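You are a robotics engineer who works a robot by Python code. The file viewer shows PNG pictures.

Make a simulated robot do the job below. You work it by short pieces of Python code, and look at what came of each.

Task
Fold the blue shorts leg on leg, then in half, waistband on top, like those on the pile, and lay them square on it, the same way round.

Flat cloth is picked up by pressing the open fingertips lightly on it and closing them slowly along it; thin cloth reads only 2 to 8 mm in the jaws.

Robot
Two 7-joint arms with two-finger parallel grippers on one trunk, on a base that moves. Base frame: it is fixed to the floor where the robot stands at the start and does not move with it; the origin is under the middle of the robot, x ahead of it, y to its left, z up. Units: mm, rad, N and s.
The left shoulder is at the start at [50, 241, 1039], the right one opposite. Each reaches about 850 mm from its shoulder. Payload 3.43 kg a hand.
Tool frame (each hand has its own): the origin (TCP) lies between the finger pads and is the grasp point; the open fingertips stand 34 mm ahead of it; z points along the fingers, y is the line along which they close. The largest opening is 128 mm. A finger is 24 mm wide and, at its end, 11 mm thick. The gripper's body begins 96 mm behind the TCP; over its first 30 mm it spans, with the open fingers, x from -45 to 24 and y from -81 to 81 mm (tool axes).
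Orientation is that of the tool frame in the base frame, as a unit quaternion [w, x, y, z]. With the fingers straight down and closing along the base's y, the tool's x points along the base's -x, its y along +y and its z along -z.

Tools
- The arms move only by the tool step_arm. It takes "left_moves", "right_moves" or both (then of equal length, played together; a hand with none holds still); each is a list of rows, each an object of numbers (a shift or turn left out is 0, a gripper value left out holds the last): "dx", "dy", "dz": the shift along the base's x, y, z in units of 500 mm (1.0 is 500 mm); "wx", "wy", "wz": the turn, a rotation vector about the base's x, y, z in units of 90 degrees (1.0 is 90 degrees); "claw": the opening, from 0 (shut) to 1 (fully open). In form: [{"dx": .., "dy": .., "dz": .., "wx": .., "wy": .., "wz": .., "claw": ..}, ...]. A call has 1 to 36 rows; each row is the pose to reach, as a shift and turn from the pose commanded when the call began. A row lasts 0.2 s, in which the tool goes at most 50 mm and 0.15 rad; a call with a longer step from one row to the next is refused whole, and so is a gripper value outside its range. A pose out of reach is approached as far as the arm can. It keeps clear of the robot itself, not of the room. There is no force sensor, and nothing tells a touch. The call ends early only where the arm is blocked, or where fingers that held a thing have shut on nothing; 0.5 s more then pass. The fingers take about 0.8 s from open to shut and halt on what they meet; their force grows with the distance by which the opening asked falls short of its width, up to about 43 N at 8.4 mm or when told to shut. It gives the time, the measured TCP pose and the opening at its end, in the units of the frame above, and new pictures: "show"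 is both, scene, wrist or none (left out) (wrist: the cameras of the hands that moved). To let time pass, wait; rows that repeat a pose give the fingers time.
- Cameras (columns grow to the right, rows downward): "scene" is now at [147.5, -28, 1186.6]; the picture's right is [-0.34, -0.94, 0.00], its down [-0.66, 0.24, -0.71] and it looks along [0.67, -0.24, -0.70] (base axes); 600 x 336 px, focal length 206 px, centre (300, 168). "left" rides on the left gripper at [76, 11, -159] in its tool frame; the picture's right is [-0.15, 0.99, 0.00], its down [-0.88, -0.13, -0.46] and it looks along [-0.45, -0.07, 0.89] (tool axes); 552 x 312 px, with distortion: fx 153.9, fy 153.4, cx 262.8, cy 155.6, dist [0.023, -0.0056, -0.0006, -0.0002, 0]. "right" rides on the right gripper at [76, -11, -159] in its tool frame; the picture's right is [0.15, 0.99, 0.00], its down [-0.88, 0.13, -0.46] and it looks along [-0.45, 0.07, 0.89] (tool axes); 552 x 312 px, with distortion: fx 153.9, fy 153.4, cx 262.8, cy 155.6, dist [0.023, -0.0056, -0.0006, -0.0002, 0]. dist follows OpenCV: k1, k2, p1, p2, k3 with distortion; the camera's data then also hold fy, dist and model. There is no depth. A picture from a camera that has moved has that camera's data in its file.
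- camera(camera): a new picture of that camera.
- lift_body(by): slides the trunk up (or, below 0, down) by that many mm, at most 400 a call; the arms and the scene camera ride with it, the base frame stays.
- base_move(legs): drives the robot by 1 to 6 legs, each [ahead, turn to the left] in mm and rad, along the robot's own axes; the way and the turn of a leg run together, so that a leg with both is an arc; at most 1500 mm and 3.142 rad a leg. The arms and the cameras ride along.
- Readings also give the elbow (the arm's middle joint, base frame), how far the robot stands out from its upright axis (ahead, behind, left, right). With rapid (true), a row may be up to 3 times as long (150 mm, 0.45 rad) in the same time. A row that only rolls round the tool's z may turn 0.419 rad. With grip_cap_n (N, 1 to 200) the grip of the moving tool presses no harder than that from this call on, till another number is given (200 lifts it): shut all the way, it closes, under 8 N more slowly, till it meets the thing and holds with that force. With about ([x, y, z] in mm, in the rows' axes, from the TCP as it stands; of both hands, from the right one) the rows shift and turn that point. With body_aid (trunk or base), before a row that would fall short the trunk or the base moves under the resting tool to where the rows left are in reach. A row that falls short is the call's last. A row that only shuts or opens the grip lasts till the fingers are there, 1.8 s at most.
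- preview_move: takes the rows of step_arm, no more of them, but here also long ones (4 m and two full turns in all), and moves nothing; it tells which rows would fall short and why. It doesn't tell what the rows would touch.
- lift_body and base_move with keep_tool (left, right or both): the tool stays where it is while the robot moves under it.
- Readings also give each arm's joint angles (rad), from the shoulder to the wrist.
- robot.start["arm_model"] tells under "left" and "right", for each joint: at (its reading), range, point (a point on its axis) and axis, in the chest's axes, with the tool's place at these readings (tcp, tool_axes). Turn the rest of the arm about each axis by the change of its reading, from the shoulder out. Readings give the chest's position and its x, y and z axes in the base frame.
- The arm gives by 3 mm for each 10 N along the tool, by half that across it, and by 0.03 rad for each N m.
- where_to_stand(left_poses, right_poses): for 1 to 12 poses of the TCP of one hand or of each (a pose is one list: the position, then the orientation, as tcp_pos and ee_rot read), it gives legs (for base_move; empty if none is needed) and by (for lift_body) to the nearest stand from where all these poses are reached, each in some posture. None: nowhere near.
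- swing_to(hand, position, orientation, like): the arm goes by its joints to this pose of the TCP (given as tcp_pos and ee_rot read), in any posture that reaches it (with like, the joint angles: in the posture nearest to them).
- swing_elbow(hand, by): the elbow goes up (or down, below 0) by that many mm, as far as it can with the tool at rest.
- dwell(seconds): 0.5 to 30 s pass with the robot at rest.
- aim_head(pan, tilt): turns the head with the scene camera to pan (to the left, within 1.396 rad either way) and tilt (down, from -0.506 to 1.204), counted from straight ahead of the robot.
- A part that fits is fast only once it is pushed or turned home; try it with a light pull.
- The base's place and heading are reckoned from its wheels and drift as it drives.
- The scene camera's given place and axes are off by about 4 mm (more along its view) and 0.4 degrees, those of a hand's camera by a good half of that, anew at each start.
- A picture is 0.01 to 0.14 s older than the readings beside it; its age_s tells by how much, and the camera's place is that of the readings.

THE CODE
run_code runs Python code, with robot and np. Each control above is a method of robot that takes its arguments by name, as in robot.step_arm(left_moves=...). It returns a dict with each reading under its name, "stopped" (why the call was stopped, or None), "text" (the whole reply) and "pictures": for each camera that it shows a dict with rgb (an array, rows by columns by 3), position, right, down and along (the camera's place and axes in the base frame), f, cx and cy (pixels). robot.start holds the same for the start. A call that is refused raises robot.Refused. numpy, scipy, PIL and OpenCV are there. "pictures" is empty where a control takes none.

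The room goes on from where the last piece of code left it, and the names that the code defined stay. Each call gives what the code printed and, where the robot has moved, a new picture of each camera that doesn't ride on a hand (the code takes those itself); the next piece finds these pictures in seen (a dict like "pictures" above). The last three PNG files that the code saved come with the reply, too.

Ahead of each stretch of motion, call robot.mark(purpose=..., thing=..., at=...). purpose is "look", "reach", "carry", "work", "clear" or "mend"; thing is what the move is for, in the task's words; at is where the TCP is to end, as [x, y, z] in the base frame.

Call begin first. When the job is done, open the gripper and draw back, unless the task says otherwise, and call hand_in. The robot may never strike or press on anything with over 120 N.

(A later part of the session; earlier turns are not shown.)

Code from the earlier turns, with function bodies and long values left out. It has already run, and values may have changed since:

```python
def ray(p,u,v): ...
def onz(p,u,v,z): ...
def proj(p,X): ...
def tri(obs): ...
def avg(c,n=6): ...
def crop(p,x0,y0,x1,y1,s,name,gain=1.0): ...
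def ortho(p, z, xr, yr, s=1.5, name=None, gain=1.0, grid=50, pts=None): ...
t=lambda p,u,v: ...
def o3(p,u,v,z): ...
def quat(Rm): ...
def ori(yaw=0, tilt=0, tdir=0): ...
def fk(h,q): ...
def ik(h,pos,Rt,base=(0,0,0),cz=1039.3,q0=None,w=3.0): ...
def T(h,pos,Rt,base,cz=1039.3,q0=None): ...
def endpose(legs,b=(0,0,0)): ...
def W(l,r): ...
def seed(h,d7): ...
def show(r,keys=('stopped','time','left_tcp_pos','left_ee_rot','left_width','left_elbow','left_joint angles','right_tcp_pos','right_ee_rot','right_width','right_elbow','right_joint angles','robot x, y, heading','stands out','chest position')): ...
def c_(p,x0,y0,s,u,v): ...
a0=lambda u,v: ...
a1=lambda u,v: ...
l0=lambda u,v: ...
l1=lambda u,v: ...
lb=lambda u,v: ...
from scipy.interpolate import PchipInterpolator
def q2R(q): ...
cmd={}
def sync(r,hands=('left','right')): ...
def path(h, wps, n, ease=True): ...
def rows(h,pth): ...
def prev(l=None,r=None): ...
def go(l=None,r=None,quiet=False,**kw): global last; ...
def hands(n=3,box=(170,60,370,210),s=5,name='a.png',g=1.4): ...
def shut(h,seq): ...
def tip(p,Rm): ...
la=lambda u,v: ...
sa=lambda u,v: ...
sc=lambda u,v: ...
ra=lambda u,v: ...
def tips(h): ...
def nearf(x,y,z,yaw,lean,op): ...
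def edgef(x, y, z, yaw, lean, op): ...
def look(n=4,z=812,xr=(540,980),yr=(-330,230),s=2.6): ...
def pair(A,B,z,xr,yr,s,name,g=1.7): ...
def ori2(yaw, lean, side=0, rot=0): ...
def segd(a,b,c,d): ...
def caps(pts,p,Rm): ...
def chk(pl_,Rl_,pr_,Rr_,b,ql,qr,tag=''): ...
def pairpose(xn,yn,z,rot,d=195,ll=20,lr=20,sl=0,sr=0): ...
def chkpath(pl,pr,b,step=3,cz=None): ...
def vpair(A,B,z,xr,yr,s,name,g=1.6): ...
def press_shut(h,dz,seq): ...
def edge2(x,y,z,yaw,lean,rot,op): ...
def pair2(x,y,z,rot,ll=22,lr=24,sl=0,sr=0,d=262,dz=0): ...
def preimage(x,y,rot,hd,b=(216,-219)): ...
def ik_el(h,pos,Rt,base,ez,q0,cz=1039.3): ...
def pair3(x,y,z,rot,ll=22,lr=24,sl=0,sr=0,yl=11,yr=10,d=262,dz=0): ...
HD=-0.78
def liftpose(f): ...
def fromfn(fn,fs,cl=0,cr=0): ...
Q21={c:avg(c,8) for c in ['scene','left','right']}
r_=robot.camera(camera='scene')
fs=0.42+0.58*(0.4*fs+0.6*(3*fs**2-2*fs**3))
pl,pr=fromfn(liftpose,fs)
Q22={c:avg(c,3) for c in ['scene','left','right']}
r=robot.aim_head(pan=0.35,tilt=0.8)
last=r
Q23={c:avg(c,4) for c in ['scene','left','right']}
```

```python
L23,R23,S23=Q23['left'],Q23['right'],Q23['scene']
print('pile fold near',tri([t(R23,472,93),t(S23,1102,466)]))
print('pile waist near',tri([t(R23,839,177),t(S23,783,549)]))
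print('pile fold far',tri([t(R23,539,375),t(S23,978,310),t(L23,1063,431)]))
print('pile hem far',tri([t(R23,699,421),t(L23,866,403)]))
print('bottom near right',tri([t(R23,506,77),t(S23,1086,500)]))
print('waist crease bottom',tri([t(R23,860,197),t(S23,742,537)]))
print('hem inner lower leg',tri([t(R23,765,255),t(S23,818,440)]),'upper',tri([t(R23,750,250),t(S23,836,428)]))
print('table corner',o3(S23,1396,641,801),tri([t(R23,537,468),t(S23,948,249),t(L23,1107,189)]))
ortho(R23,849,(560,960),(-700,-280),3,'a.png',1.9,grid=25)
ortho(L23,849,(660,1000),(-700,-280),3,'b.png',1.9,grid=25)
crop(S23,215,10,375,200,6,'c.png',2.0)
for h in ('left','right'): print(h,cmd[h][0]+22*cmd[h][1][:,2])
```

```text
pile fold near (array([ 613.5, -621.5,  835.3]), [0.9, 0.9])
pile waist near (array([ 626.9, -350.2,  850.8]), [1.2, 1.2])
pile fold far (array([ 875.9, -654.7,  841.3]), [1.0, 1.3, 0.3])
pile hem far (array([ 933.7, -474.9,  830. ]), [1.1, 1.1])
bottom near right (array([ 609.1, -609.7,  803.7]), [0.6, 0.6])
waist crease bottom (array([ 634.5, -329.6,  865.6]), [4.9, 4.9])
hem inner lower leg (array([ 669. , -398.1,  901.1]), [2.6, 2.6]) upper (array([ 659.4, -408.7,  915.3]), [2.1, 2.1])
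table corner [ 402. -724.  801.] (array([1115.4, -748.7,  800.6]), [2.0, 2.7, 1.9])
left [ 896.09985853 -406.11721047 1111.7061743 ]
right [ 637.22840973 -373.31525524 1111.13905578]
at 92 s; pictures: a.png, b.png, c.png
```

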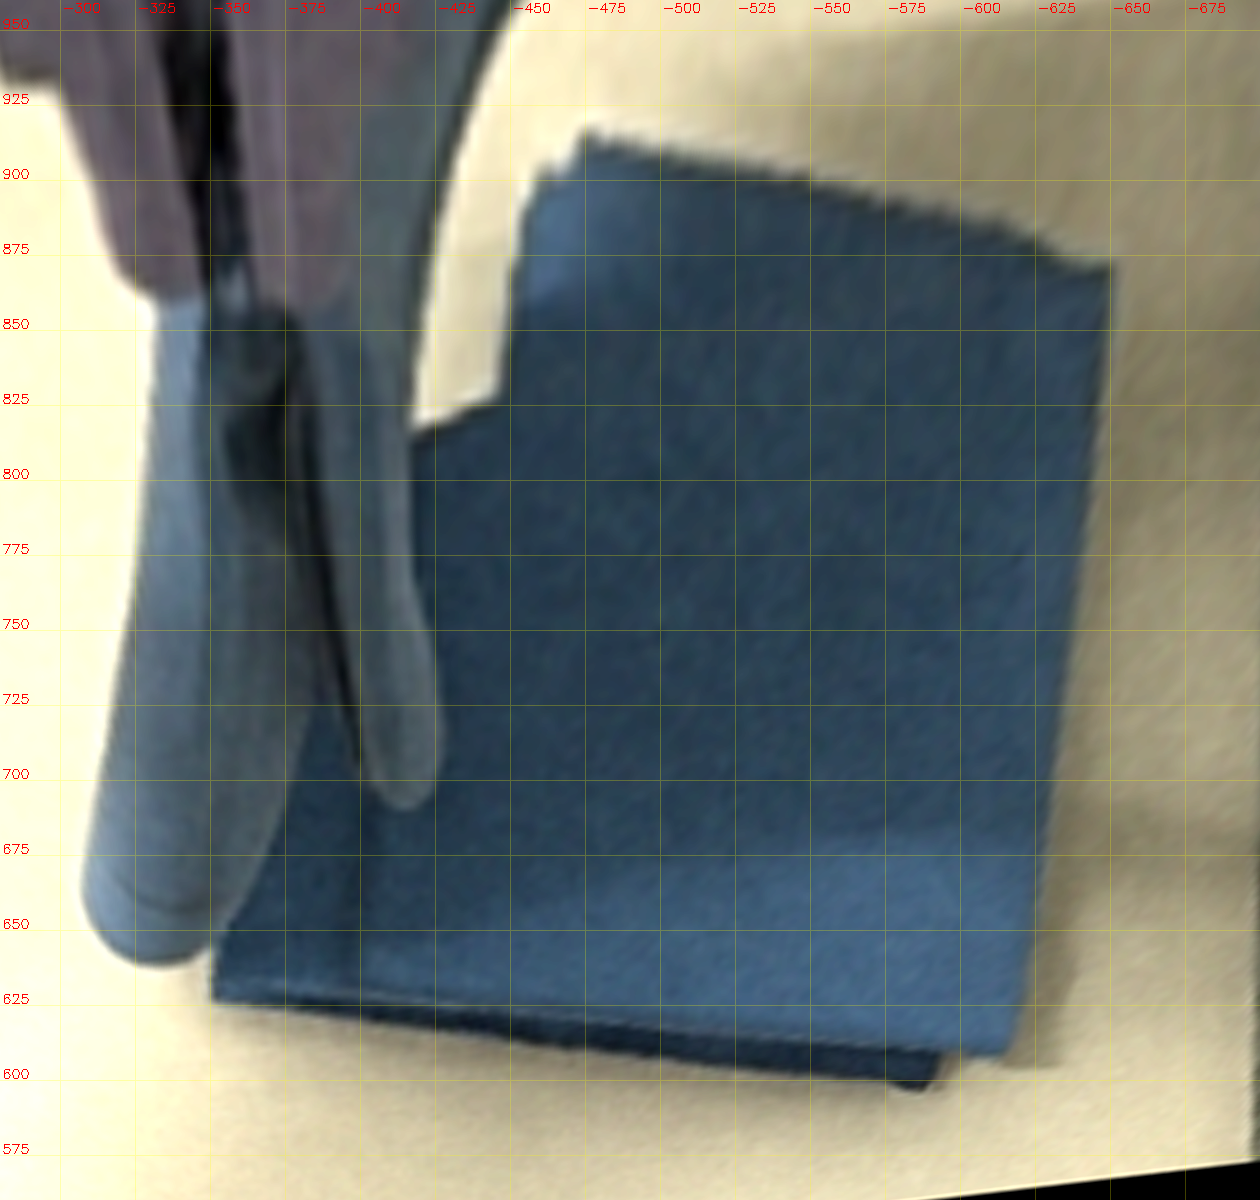

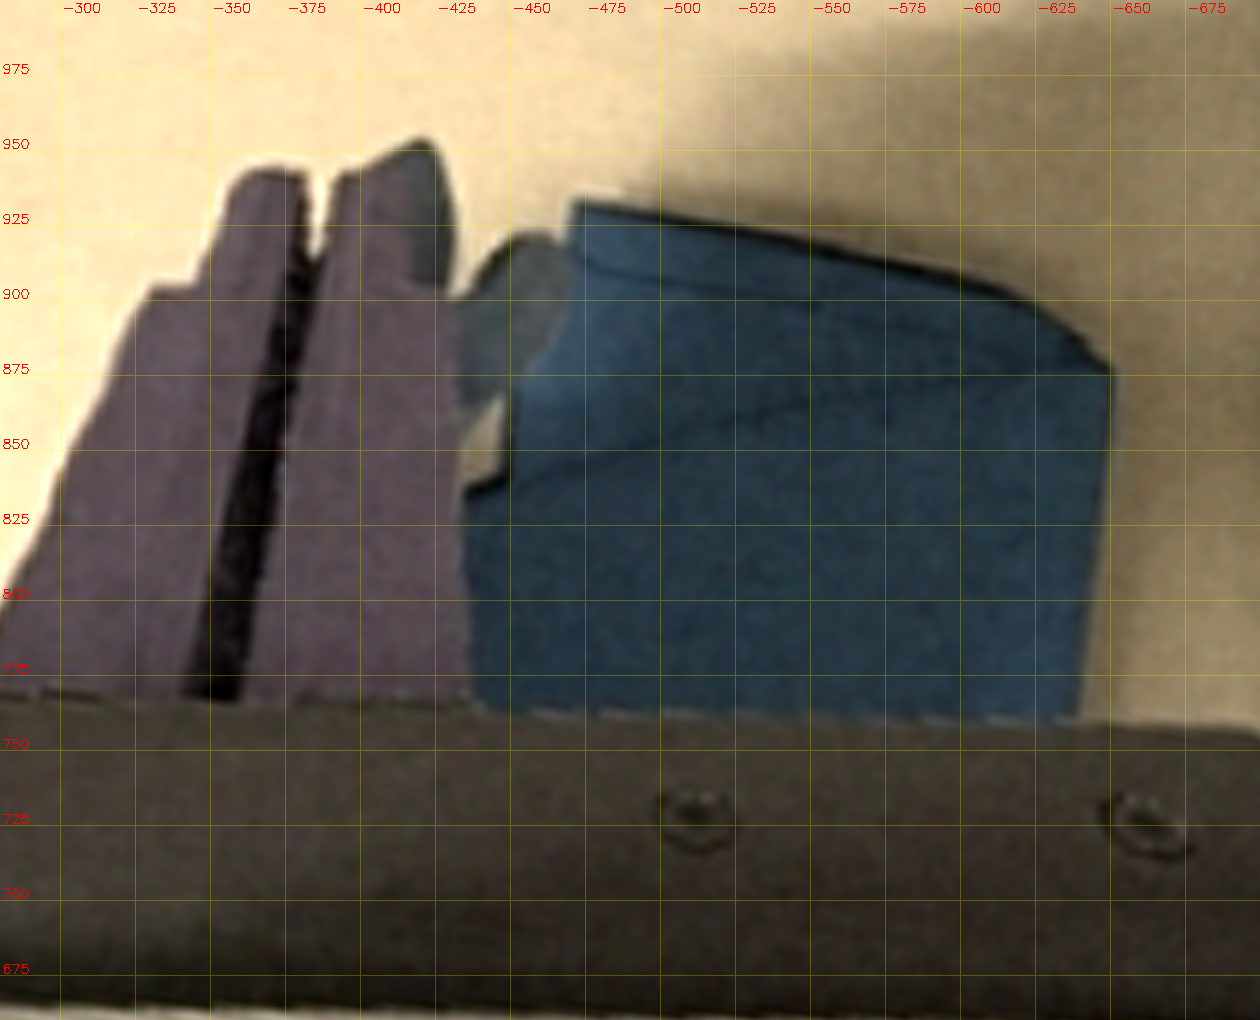

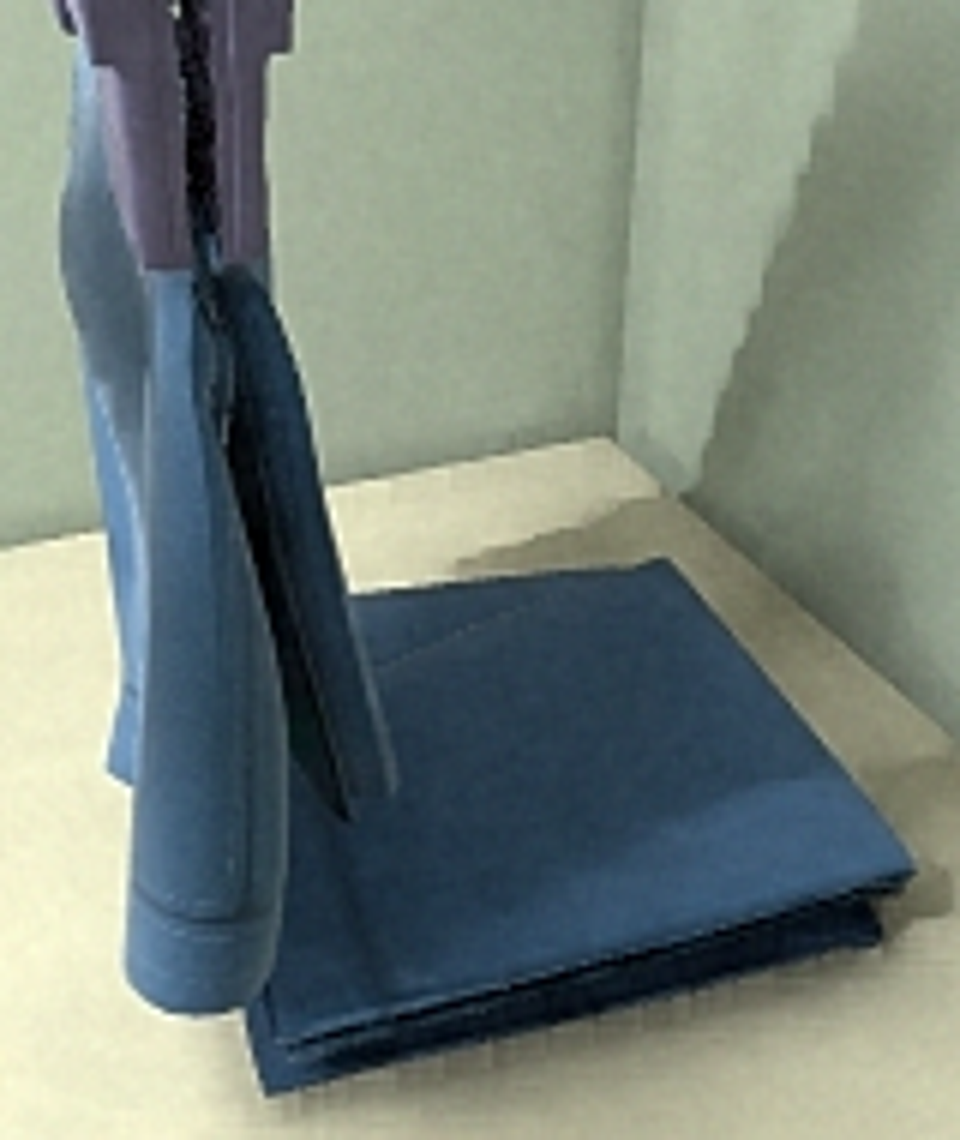

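```python
key=np.array([ # x, y, z, rot, ll, lr, sl, yl, yr
 [637.2,-373.3,1111.2,-6.8,26,24,0,6,5],
 [642,-353,1088,-7,26,24,0,6,5],
 [641,-364,1054,-7,26,23,0,5,4],
 [637,-400,1035,-7,26,22,0,5,4],
 [631,-450,1005,-7,26,20,2,4,3],
 [624,-505,965,-7,26,17,5,4,3],
 [619,-550,922,-7,26,14,9,3,2],
 [615,-586,884,-7,26,12,12,3,2]])
sk=np.r_[0,np.cumsum(np.linalg.norm(np.diff(key[:,:3],axis=0),axis=1))]
kf=PchipInterpolator(sk,key)
def laypose(s):
    k=kf(s); return pair3(k[0],k[1],k[2],k[3],k[4],k[5],k[6],0,k[7],k[8],261)
print(sk); print(laypose(0)[::2],cmd['left'][0],cmd['right'][0])
B=(215.6,-219.6,-0.792)
pl,pr=fromfn(laypose,np.linspace(0,sk[-1],25)[1:])
chkpath(pl,pr,B,4); prev(pl,pr)
```

```text
[  0.          31.19887818  66.94800405 107.85032672 166.46773028
 234.83438882 297.27636188 349.77398088]
(array([ 886.48396452, -406.05471317, 1130.97346902]), array([ 628.25620925, -373.01893005, 1131.29800007])) [ 886.5 -405.9 1131.5] [ 628.2 -373.1 1131.2]
(0, 0, 0, 44, 'fore', 'body', [304.0, -517.0, 1232.0])
(4, 0, 0, 61, 'fore', 'body', [308.0, -538.0, 1215.0])
(8, 0, 0, 65, 'fore', 'body', [297.0, -577.0, 1200.0])
(12, 0, 0, 70, 'fore', 'body', [286.0, -607.0, 1181.0])
(16, 0, 0, 73, 'fore', 'body', [278.0, -630.0, 1161.0])
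(20, 0, 0, 76, 'fore', 'body', [274.0, -645.0, 1138.0])
(23, 0, 0, 75, 'fore', 'body', [270.0, -655.0, 1121.0])
every row is in reach
at 92 s; pictures: scene
```

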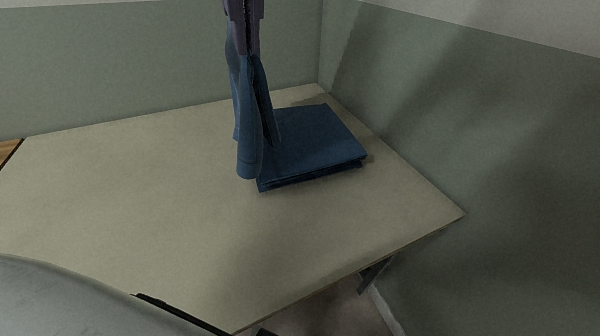

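```python
u=np.linspace(0,1,15)[1:]; u=0.5*u+0.5*(3*u**2-2*u**3)
pl,pr=fromfn(laypose,u*sk[4])
go(pl,pr); print(last['stands out'])
Q24={c:avg(c,4) for c in ['scene','left','right']}
crop(Q24['left'],100,40,450,230,4,'a.png',1.7);crop(Q24['right'],100,0,450,220,4,'b.png',1.7)
crop(Q24['scene'],200,10,400,220,6,'c.png',2.0)
```

```text
left [881.3, -482.0, 1025.5] err [1.  0.6 0.7] [ 0.001 -0.002  0.002] w 3.1 elbow [667.0, -193.0, 1196.0] [2.169, 0.379, -2.114, 0.953, -1.37, 1.473, 1.199]
right [624.3, -449.7, 1026.4] err [ 0.8 -0.2  0.7] [-0.006 -0.001 -0.   ] w 5.0 elbow [270.0, -568.0, 1238.0] [2.285, -0.051, -1.784, 1.302, -1.014, 1.264, -2.566]
[680.0, 280.0, 410.0, 290.0]
at 97 s; pictures: scene, a.png, b.png, c.png
```

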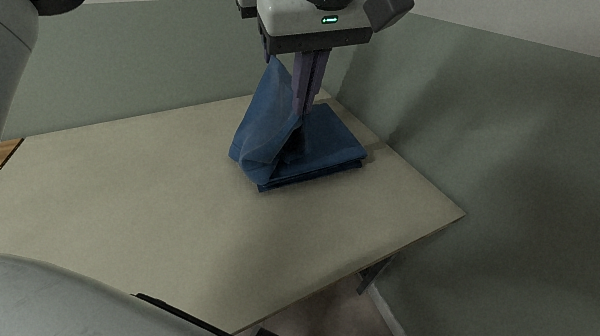

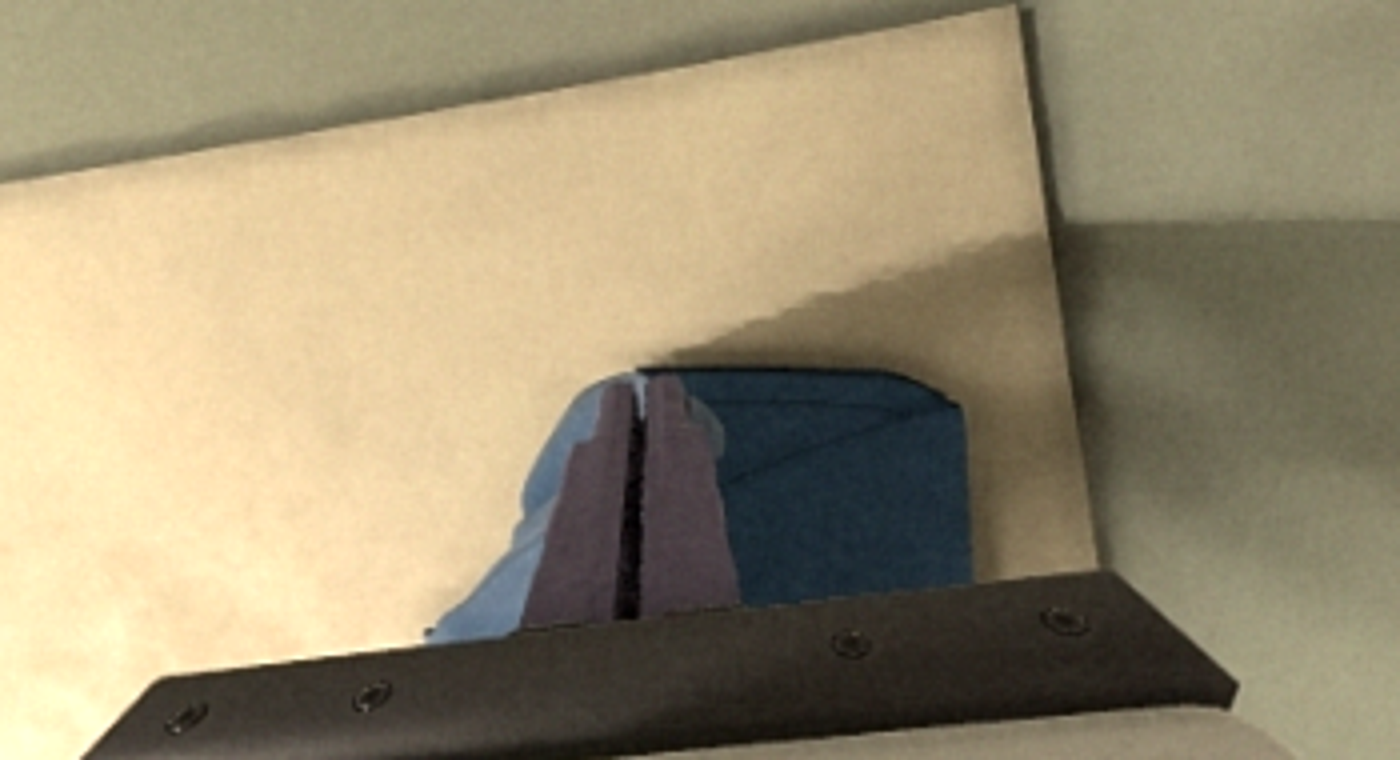

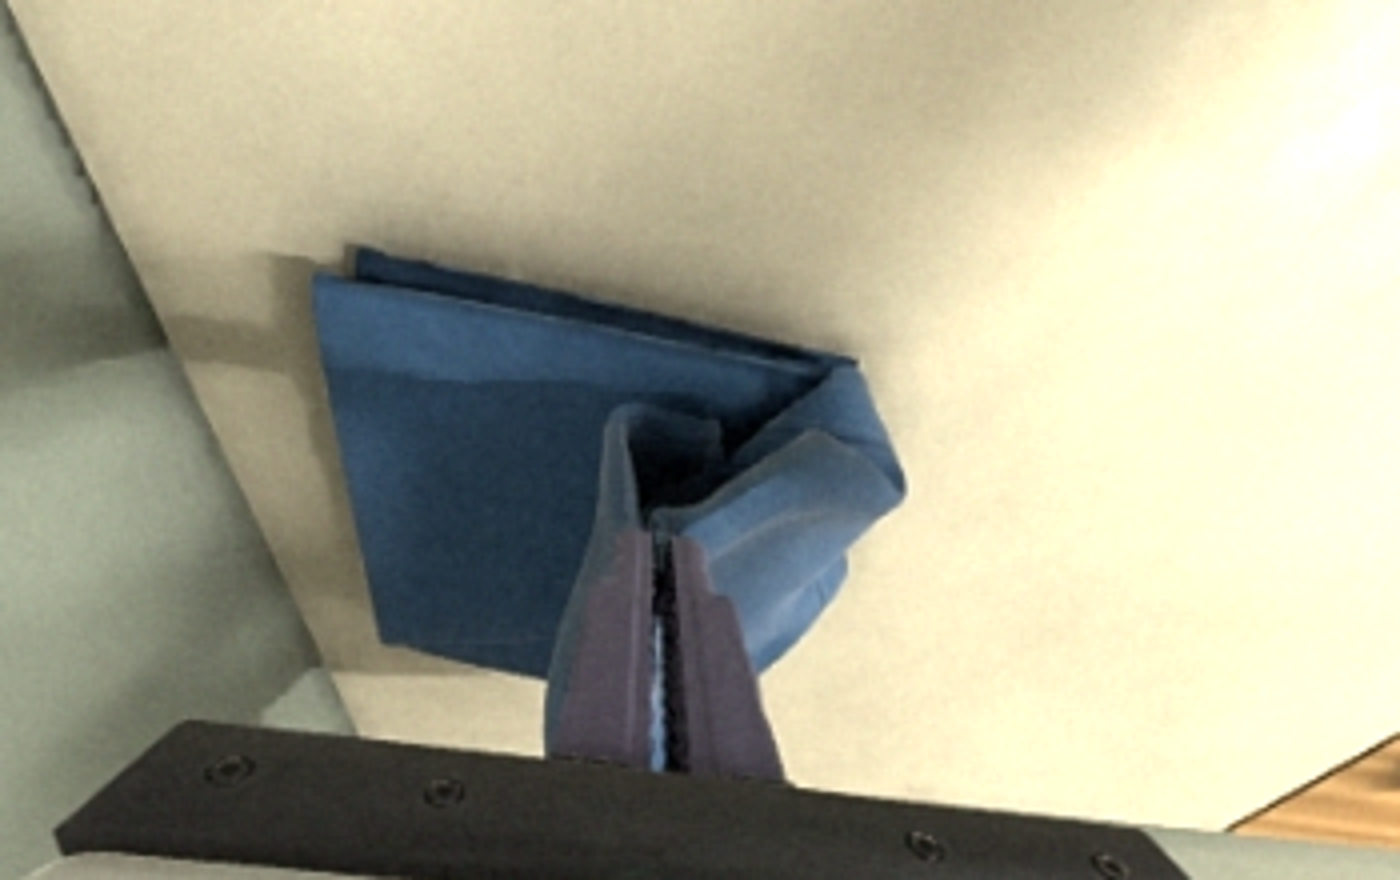

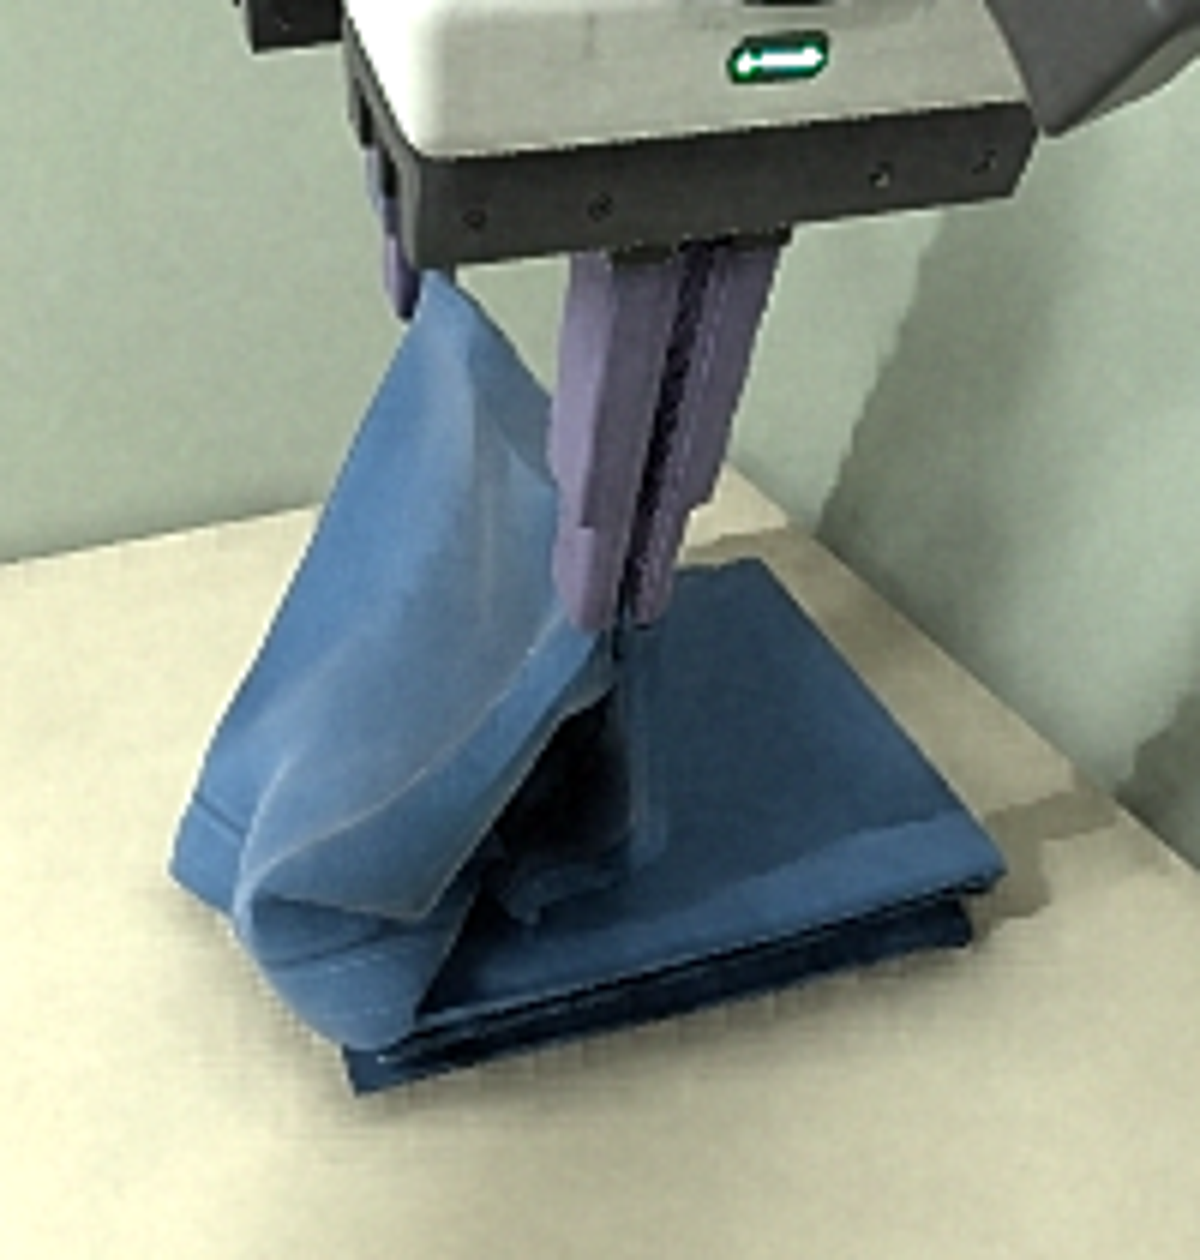

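```python
def laypose2(s,dz):
    k=kf(s); return pair3(k[0],k[1],k[2]+dz,k[3],k[4],k[5],k[6],0,k[7],k[8],261)
u=np.linspace(0,1,11)[1:]; u=0.5*u+0.5*(3*u**2-2*u**3)
pl,pr=fromfn(lambda v:laypose2(sk[4]+v*(sk[6]-sk[4]),28*min(1,1.6*v)),u)
go(pl,pr); print(last['stands out'])
Q25={c:avg(c,4) for c in ['scene','left','right']}
crop(Q25['left'],100,40,450,230,4,'a.png',1.7);crop(Q25['right'],150,0,500,220,4,'b.png',1.7)
crop(Q25['scene'],200,40,420,220,6,'c.png',2.0)
```

```text
left [869.4, -580.2, 969.7] err [ 0.8 -0.2  0.1] [ 0.002 -0.001  0.001] w 3.1 elbow [649.0, -267.0, 1150.0] [1.965, 0.166, -2.059, 0.663, -1.361, 1.323, 1.21]
right [614.3, -550.1, 972.2] err [ 0.6 -0.6  0.9] [ 0.    -0.005  0.003] w 5.0 elbow [264.0, -615.0, 1202.0] [2.138, 0.068, -1.88, 1.251, -1.045, 1.299, -2.754]
[750.0, 280.0, 350.0, 310.0]
at 99 s; pictures: scene, a.png, b.png, c.png
```

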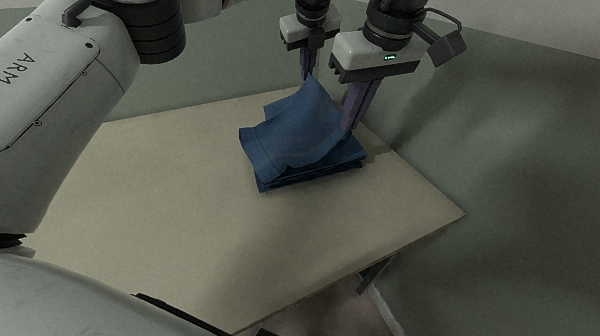

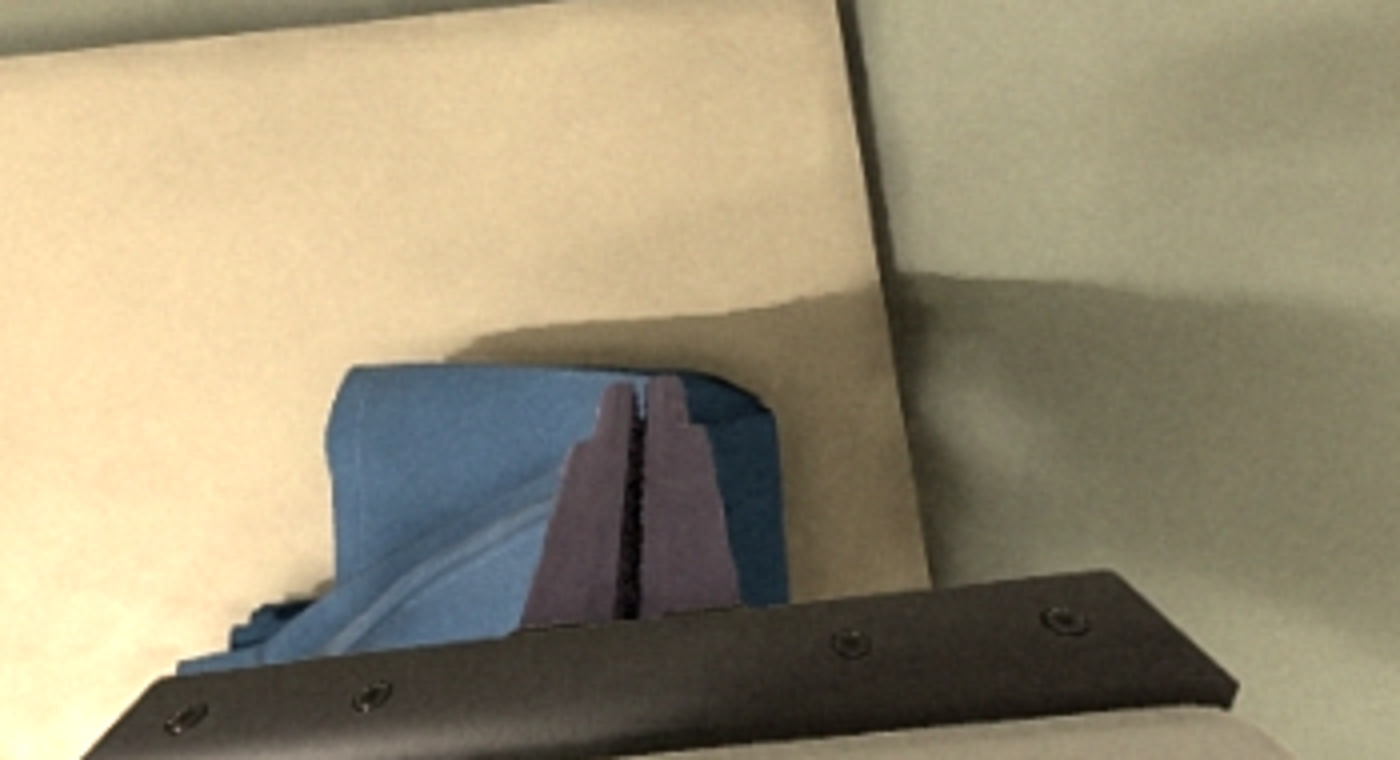

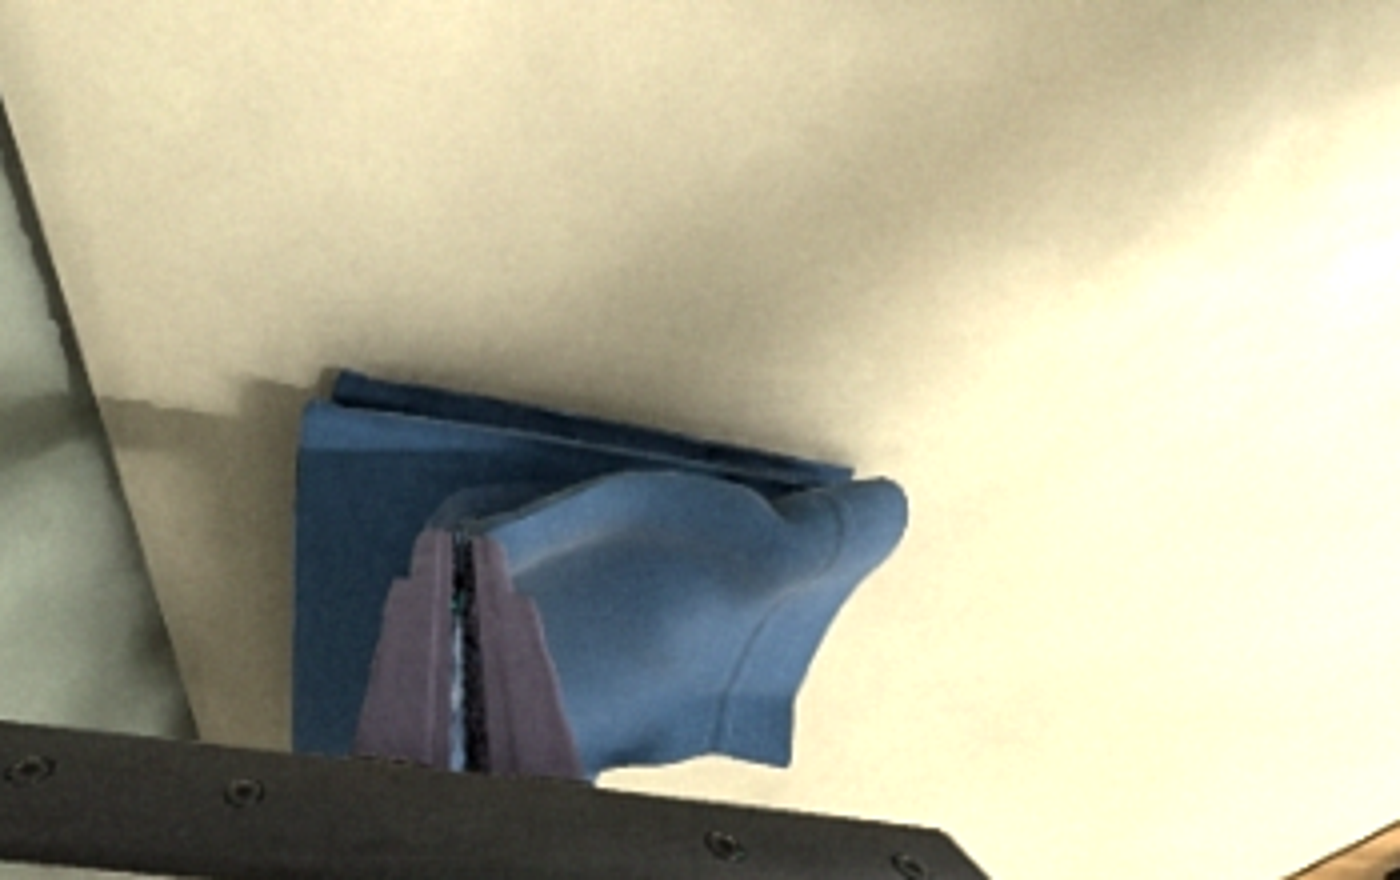

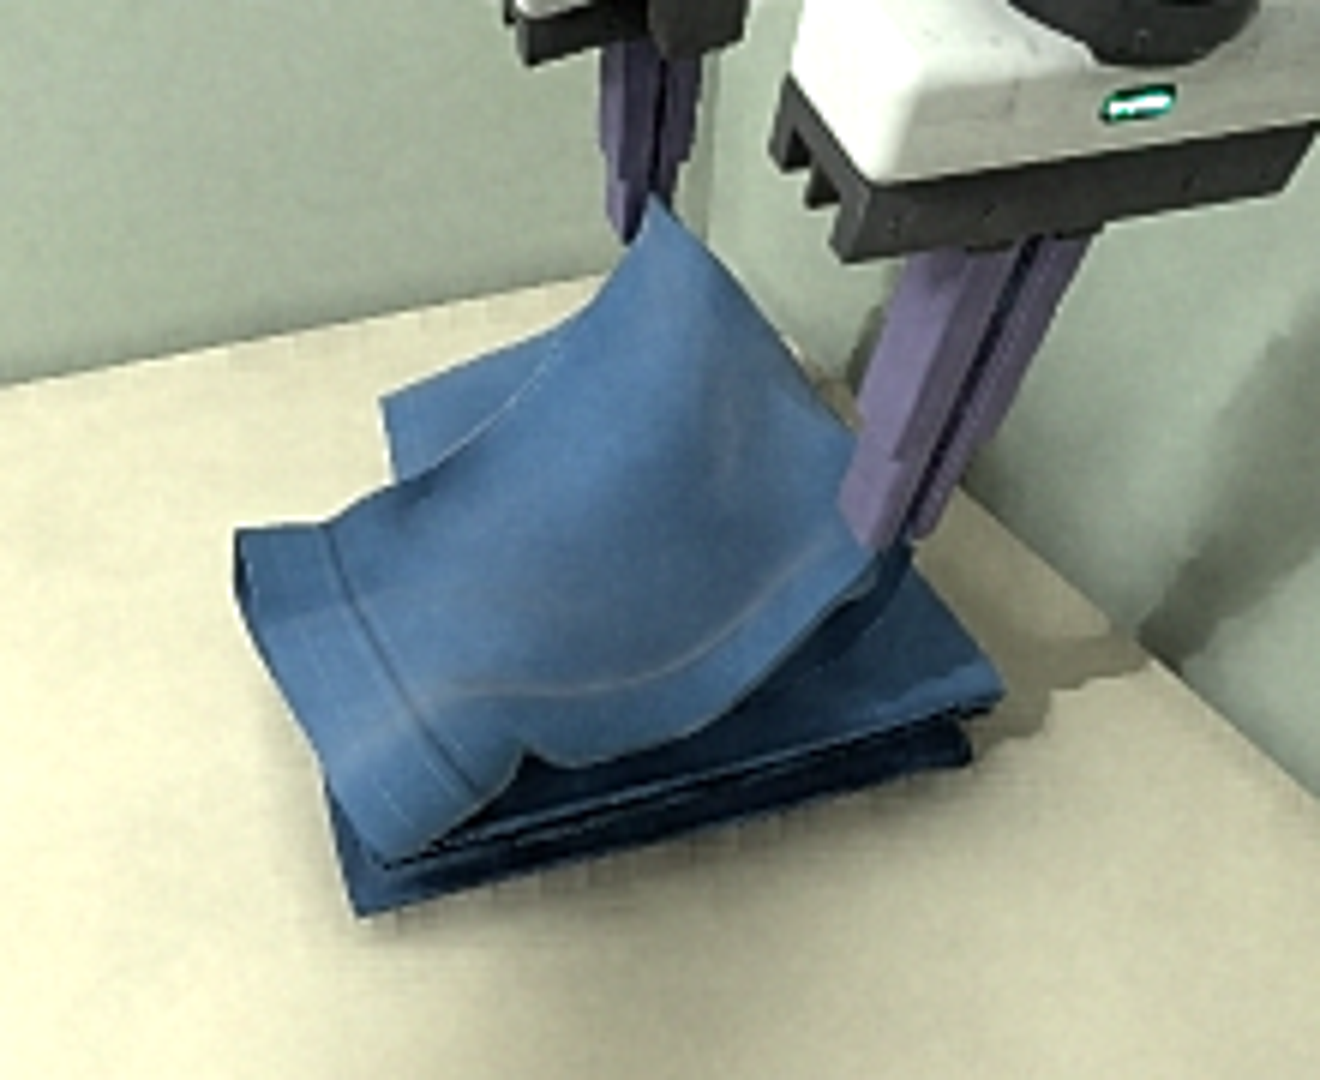

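```python
L25,R25,S25=Q25['left'],Q25['right'],Q25['scene']
s_=lambda u,v:c_(S25,200,40,6,u,v); r_=lambda u,v:c_(R25,150,0,4,u,v); l_=lambda u,v:c_(L25,100,40,4,u,v)
print('waist far',tri([s_(235,530),r_(790,767)]),'seam',tri([s_(322,524),r_(718,753)]))
print('waist near',tri([s_(385,855),r_(892,480)]),'seam',tri([s_(480,797),r_(828,488)]),'dent',tri([s_(527,752),r_(780,518)]))
print('hem far',tri([s_(382,398),l_(350,368)]))
print('lower waist far',onz(*l_(178,662),858).round(0))
print('pile fold near',tri([s_(1004,692),r_(305,402)]), onz(*r_(305,402),845).round(0), onz(*l_(775,412),845).round(0))
ortho(S25,862,(560,960),(-700,-280),3,'a.png',1.9,grid=25)
```

```text
waist far (array([ 785.9, -349.4,  889.2]), [0.6, 0.6]) seam (array([ 791.1, -385.7,  878.3]), [0.4, 0.4])
waist near (array([ 625.7, -356.1,  850. ]), [1.6, 1.6]) seam (array([ 623.5, -392.4,  865.6]), [1.5, 1.5]) dent (array([ 632.2, -412.8,  874.1]), [0.9, 0.9])
hem far (array([ 936.9, -458.5,  846.1]), [2.3, 2.3])
lower waist far [ 820. -368.  858.]
pile fold near (array([ 613.6, -621.7,  835.3]), [1.0, 1.0]) [ 609. -620.  845.] [ 877. -656.  845.]
at 99 s; pictures: a.png
```

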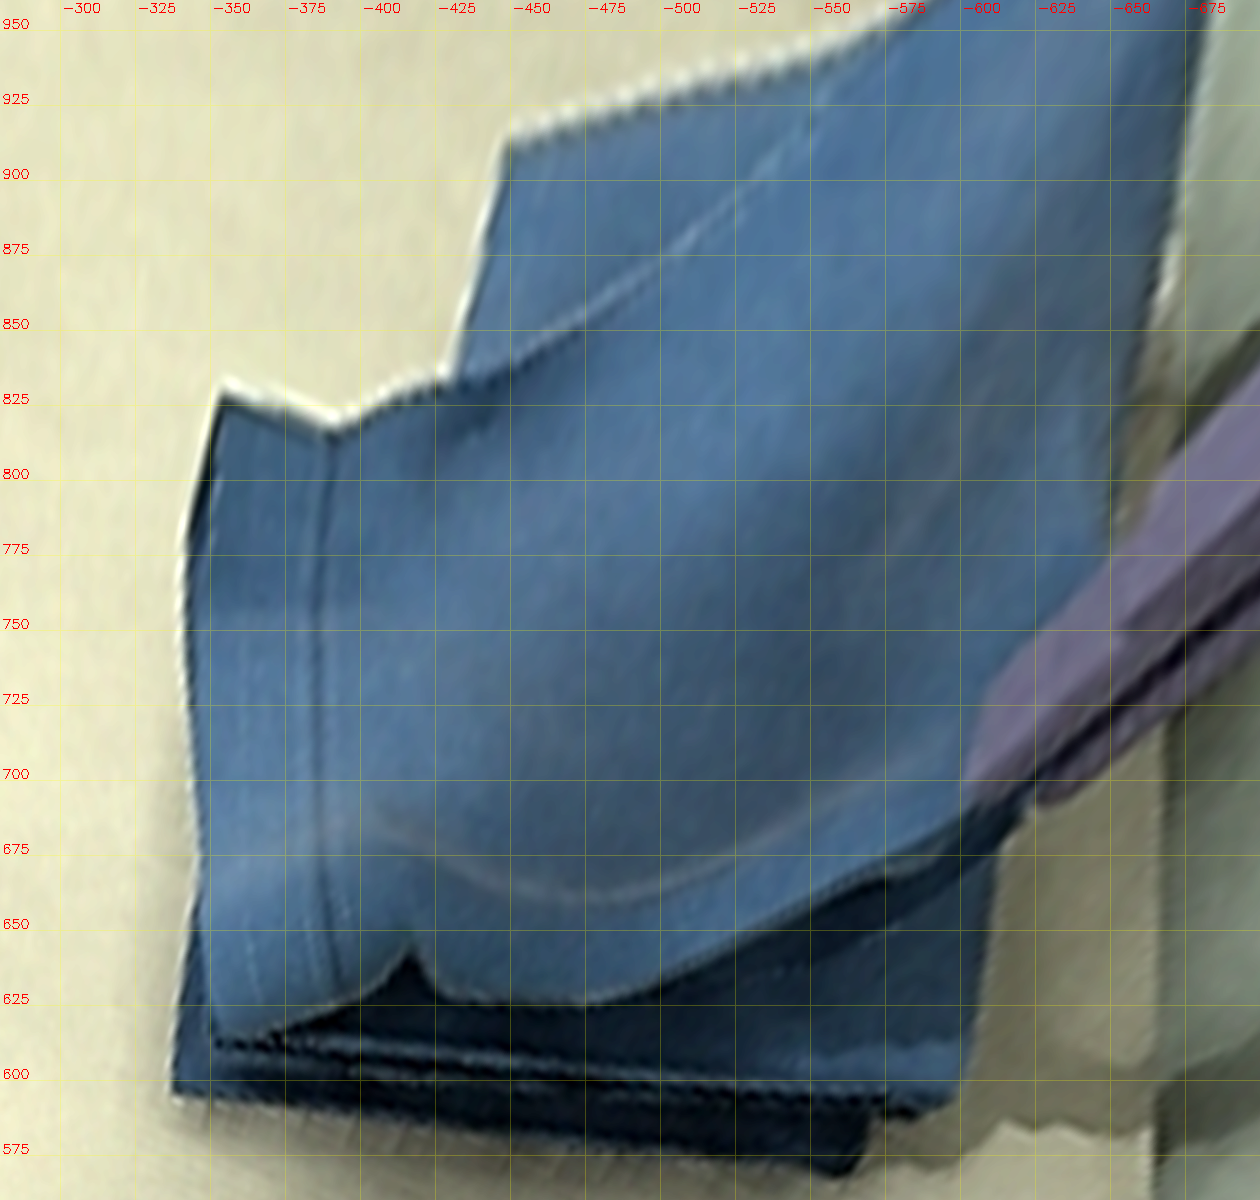

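```python
key2=np.array([
 [619,-550,950,-7,26,14,9,3,2],
 [616,-584,922,-7.2,26,13,11,3,2],
 [614,-597,897,-7.4,26,12,12,3,2],
 [614,-599,876,-7.4,26,12,12,3,2]])
sk2=np.r_[0,np.cumsum(np.linalg.norm(np.diff(key2[:,:3],axis=0),axis=1))]; kf2=PchipInterpolator(sk2,key2)
def lp(s):
    k=kf2(s); return pair3(k[0],k[1],k[2],k[3],k[4],k[5],k[6],0,k[7],k[8],261)
u=np.linspace(0,1,10)[1:]; u=0.5*u+0.5*(3*u**2-2*u**3)
pl,pr=fromfn(lp,u*sk2[-1])
chkpath(pl,pr,B,4); prev(pl,pr)
go(pl,pr)
Q26={c:avg(c,4) for c in ['scene','left','right']}
crop(Q26['left'],100,40,450,230,4,'a.png',1.7);crop(Q26['right'],150,20,500,220,4,'b.png',1.7)
crop(Q26['scene'],220,70,400,210,8,'c.png',2.0)
```

```text
(0, 0, 0, 68, 'fore', 'body', [263.0, -617.0, 1199.0])
(4, 0, 0, 64, 'fore', 'body', [262.0, -631.0, 1181.0])
(8, 0, 0, 68, 'fore', 'body', [266.0, -639.0, 1164.0])
(8, 0, 0, 68, 'fore', 'body', [265.0, -639.0, 1164.0])
every row is in reach
left [863.8, -629.1, 897.1] err [0.3 0.7 1.7] [-0.002 -0.004 -0.002] w 3.1 elbow [631.0, -309.0, 1096.0] [1.784, 0.03, -2.049, 0.452, -1.379, 1.19, 1.194]
right [609.9, -599.8, 900.9] err [ 0.5 -1.2  3.4] [-0.    -0.005 -0.   ] w 5.0 elbow [265.0, -639.0, 1166.0] [2.018, 0.119, -1.97, 1.246, -1.103, 1.213, -2.826]
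at 102 s; pictures: scene, a.png, b.png, c.png
```

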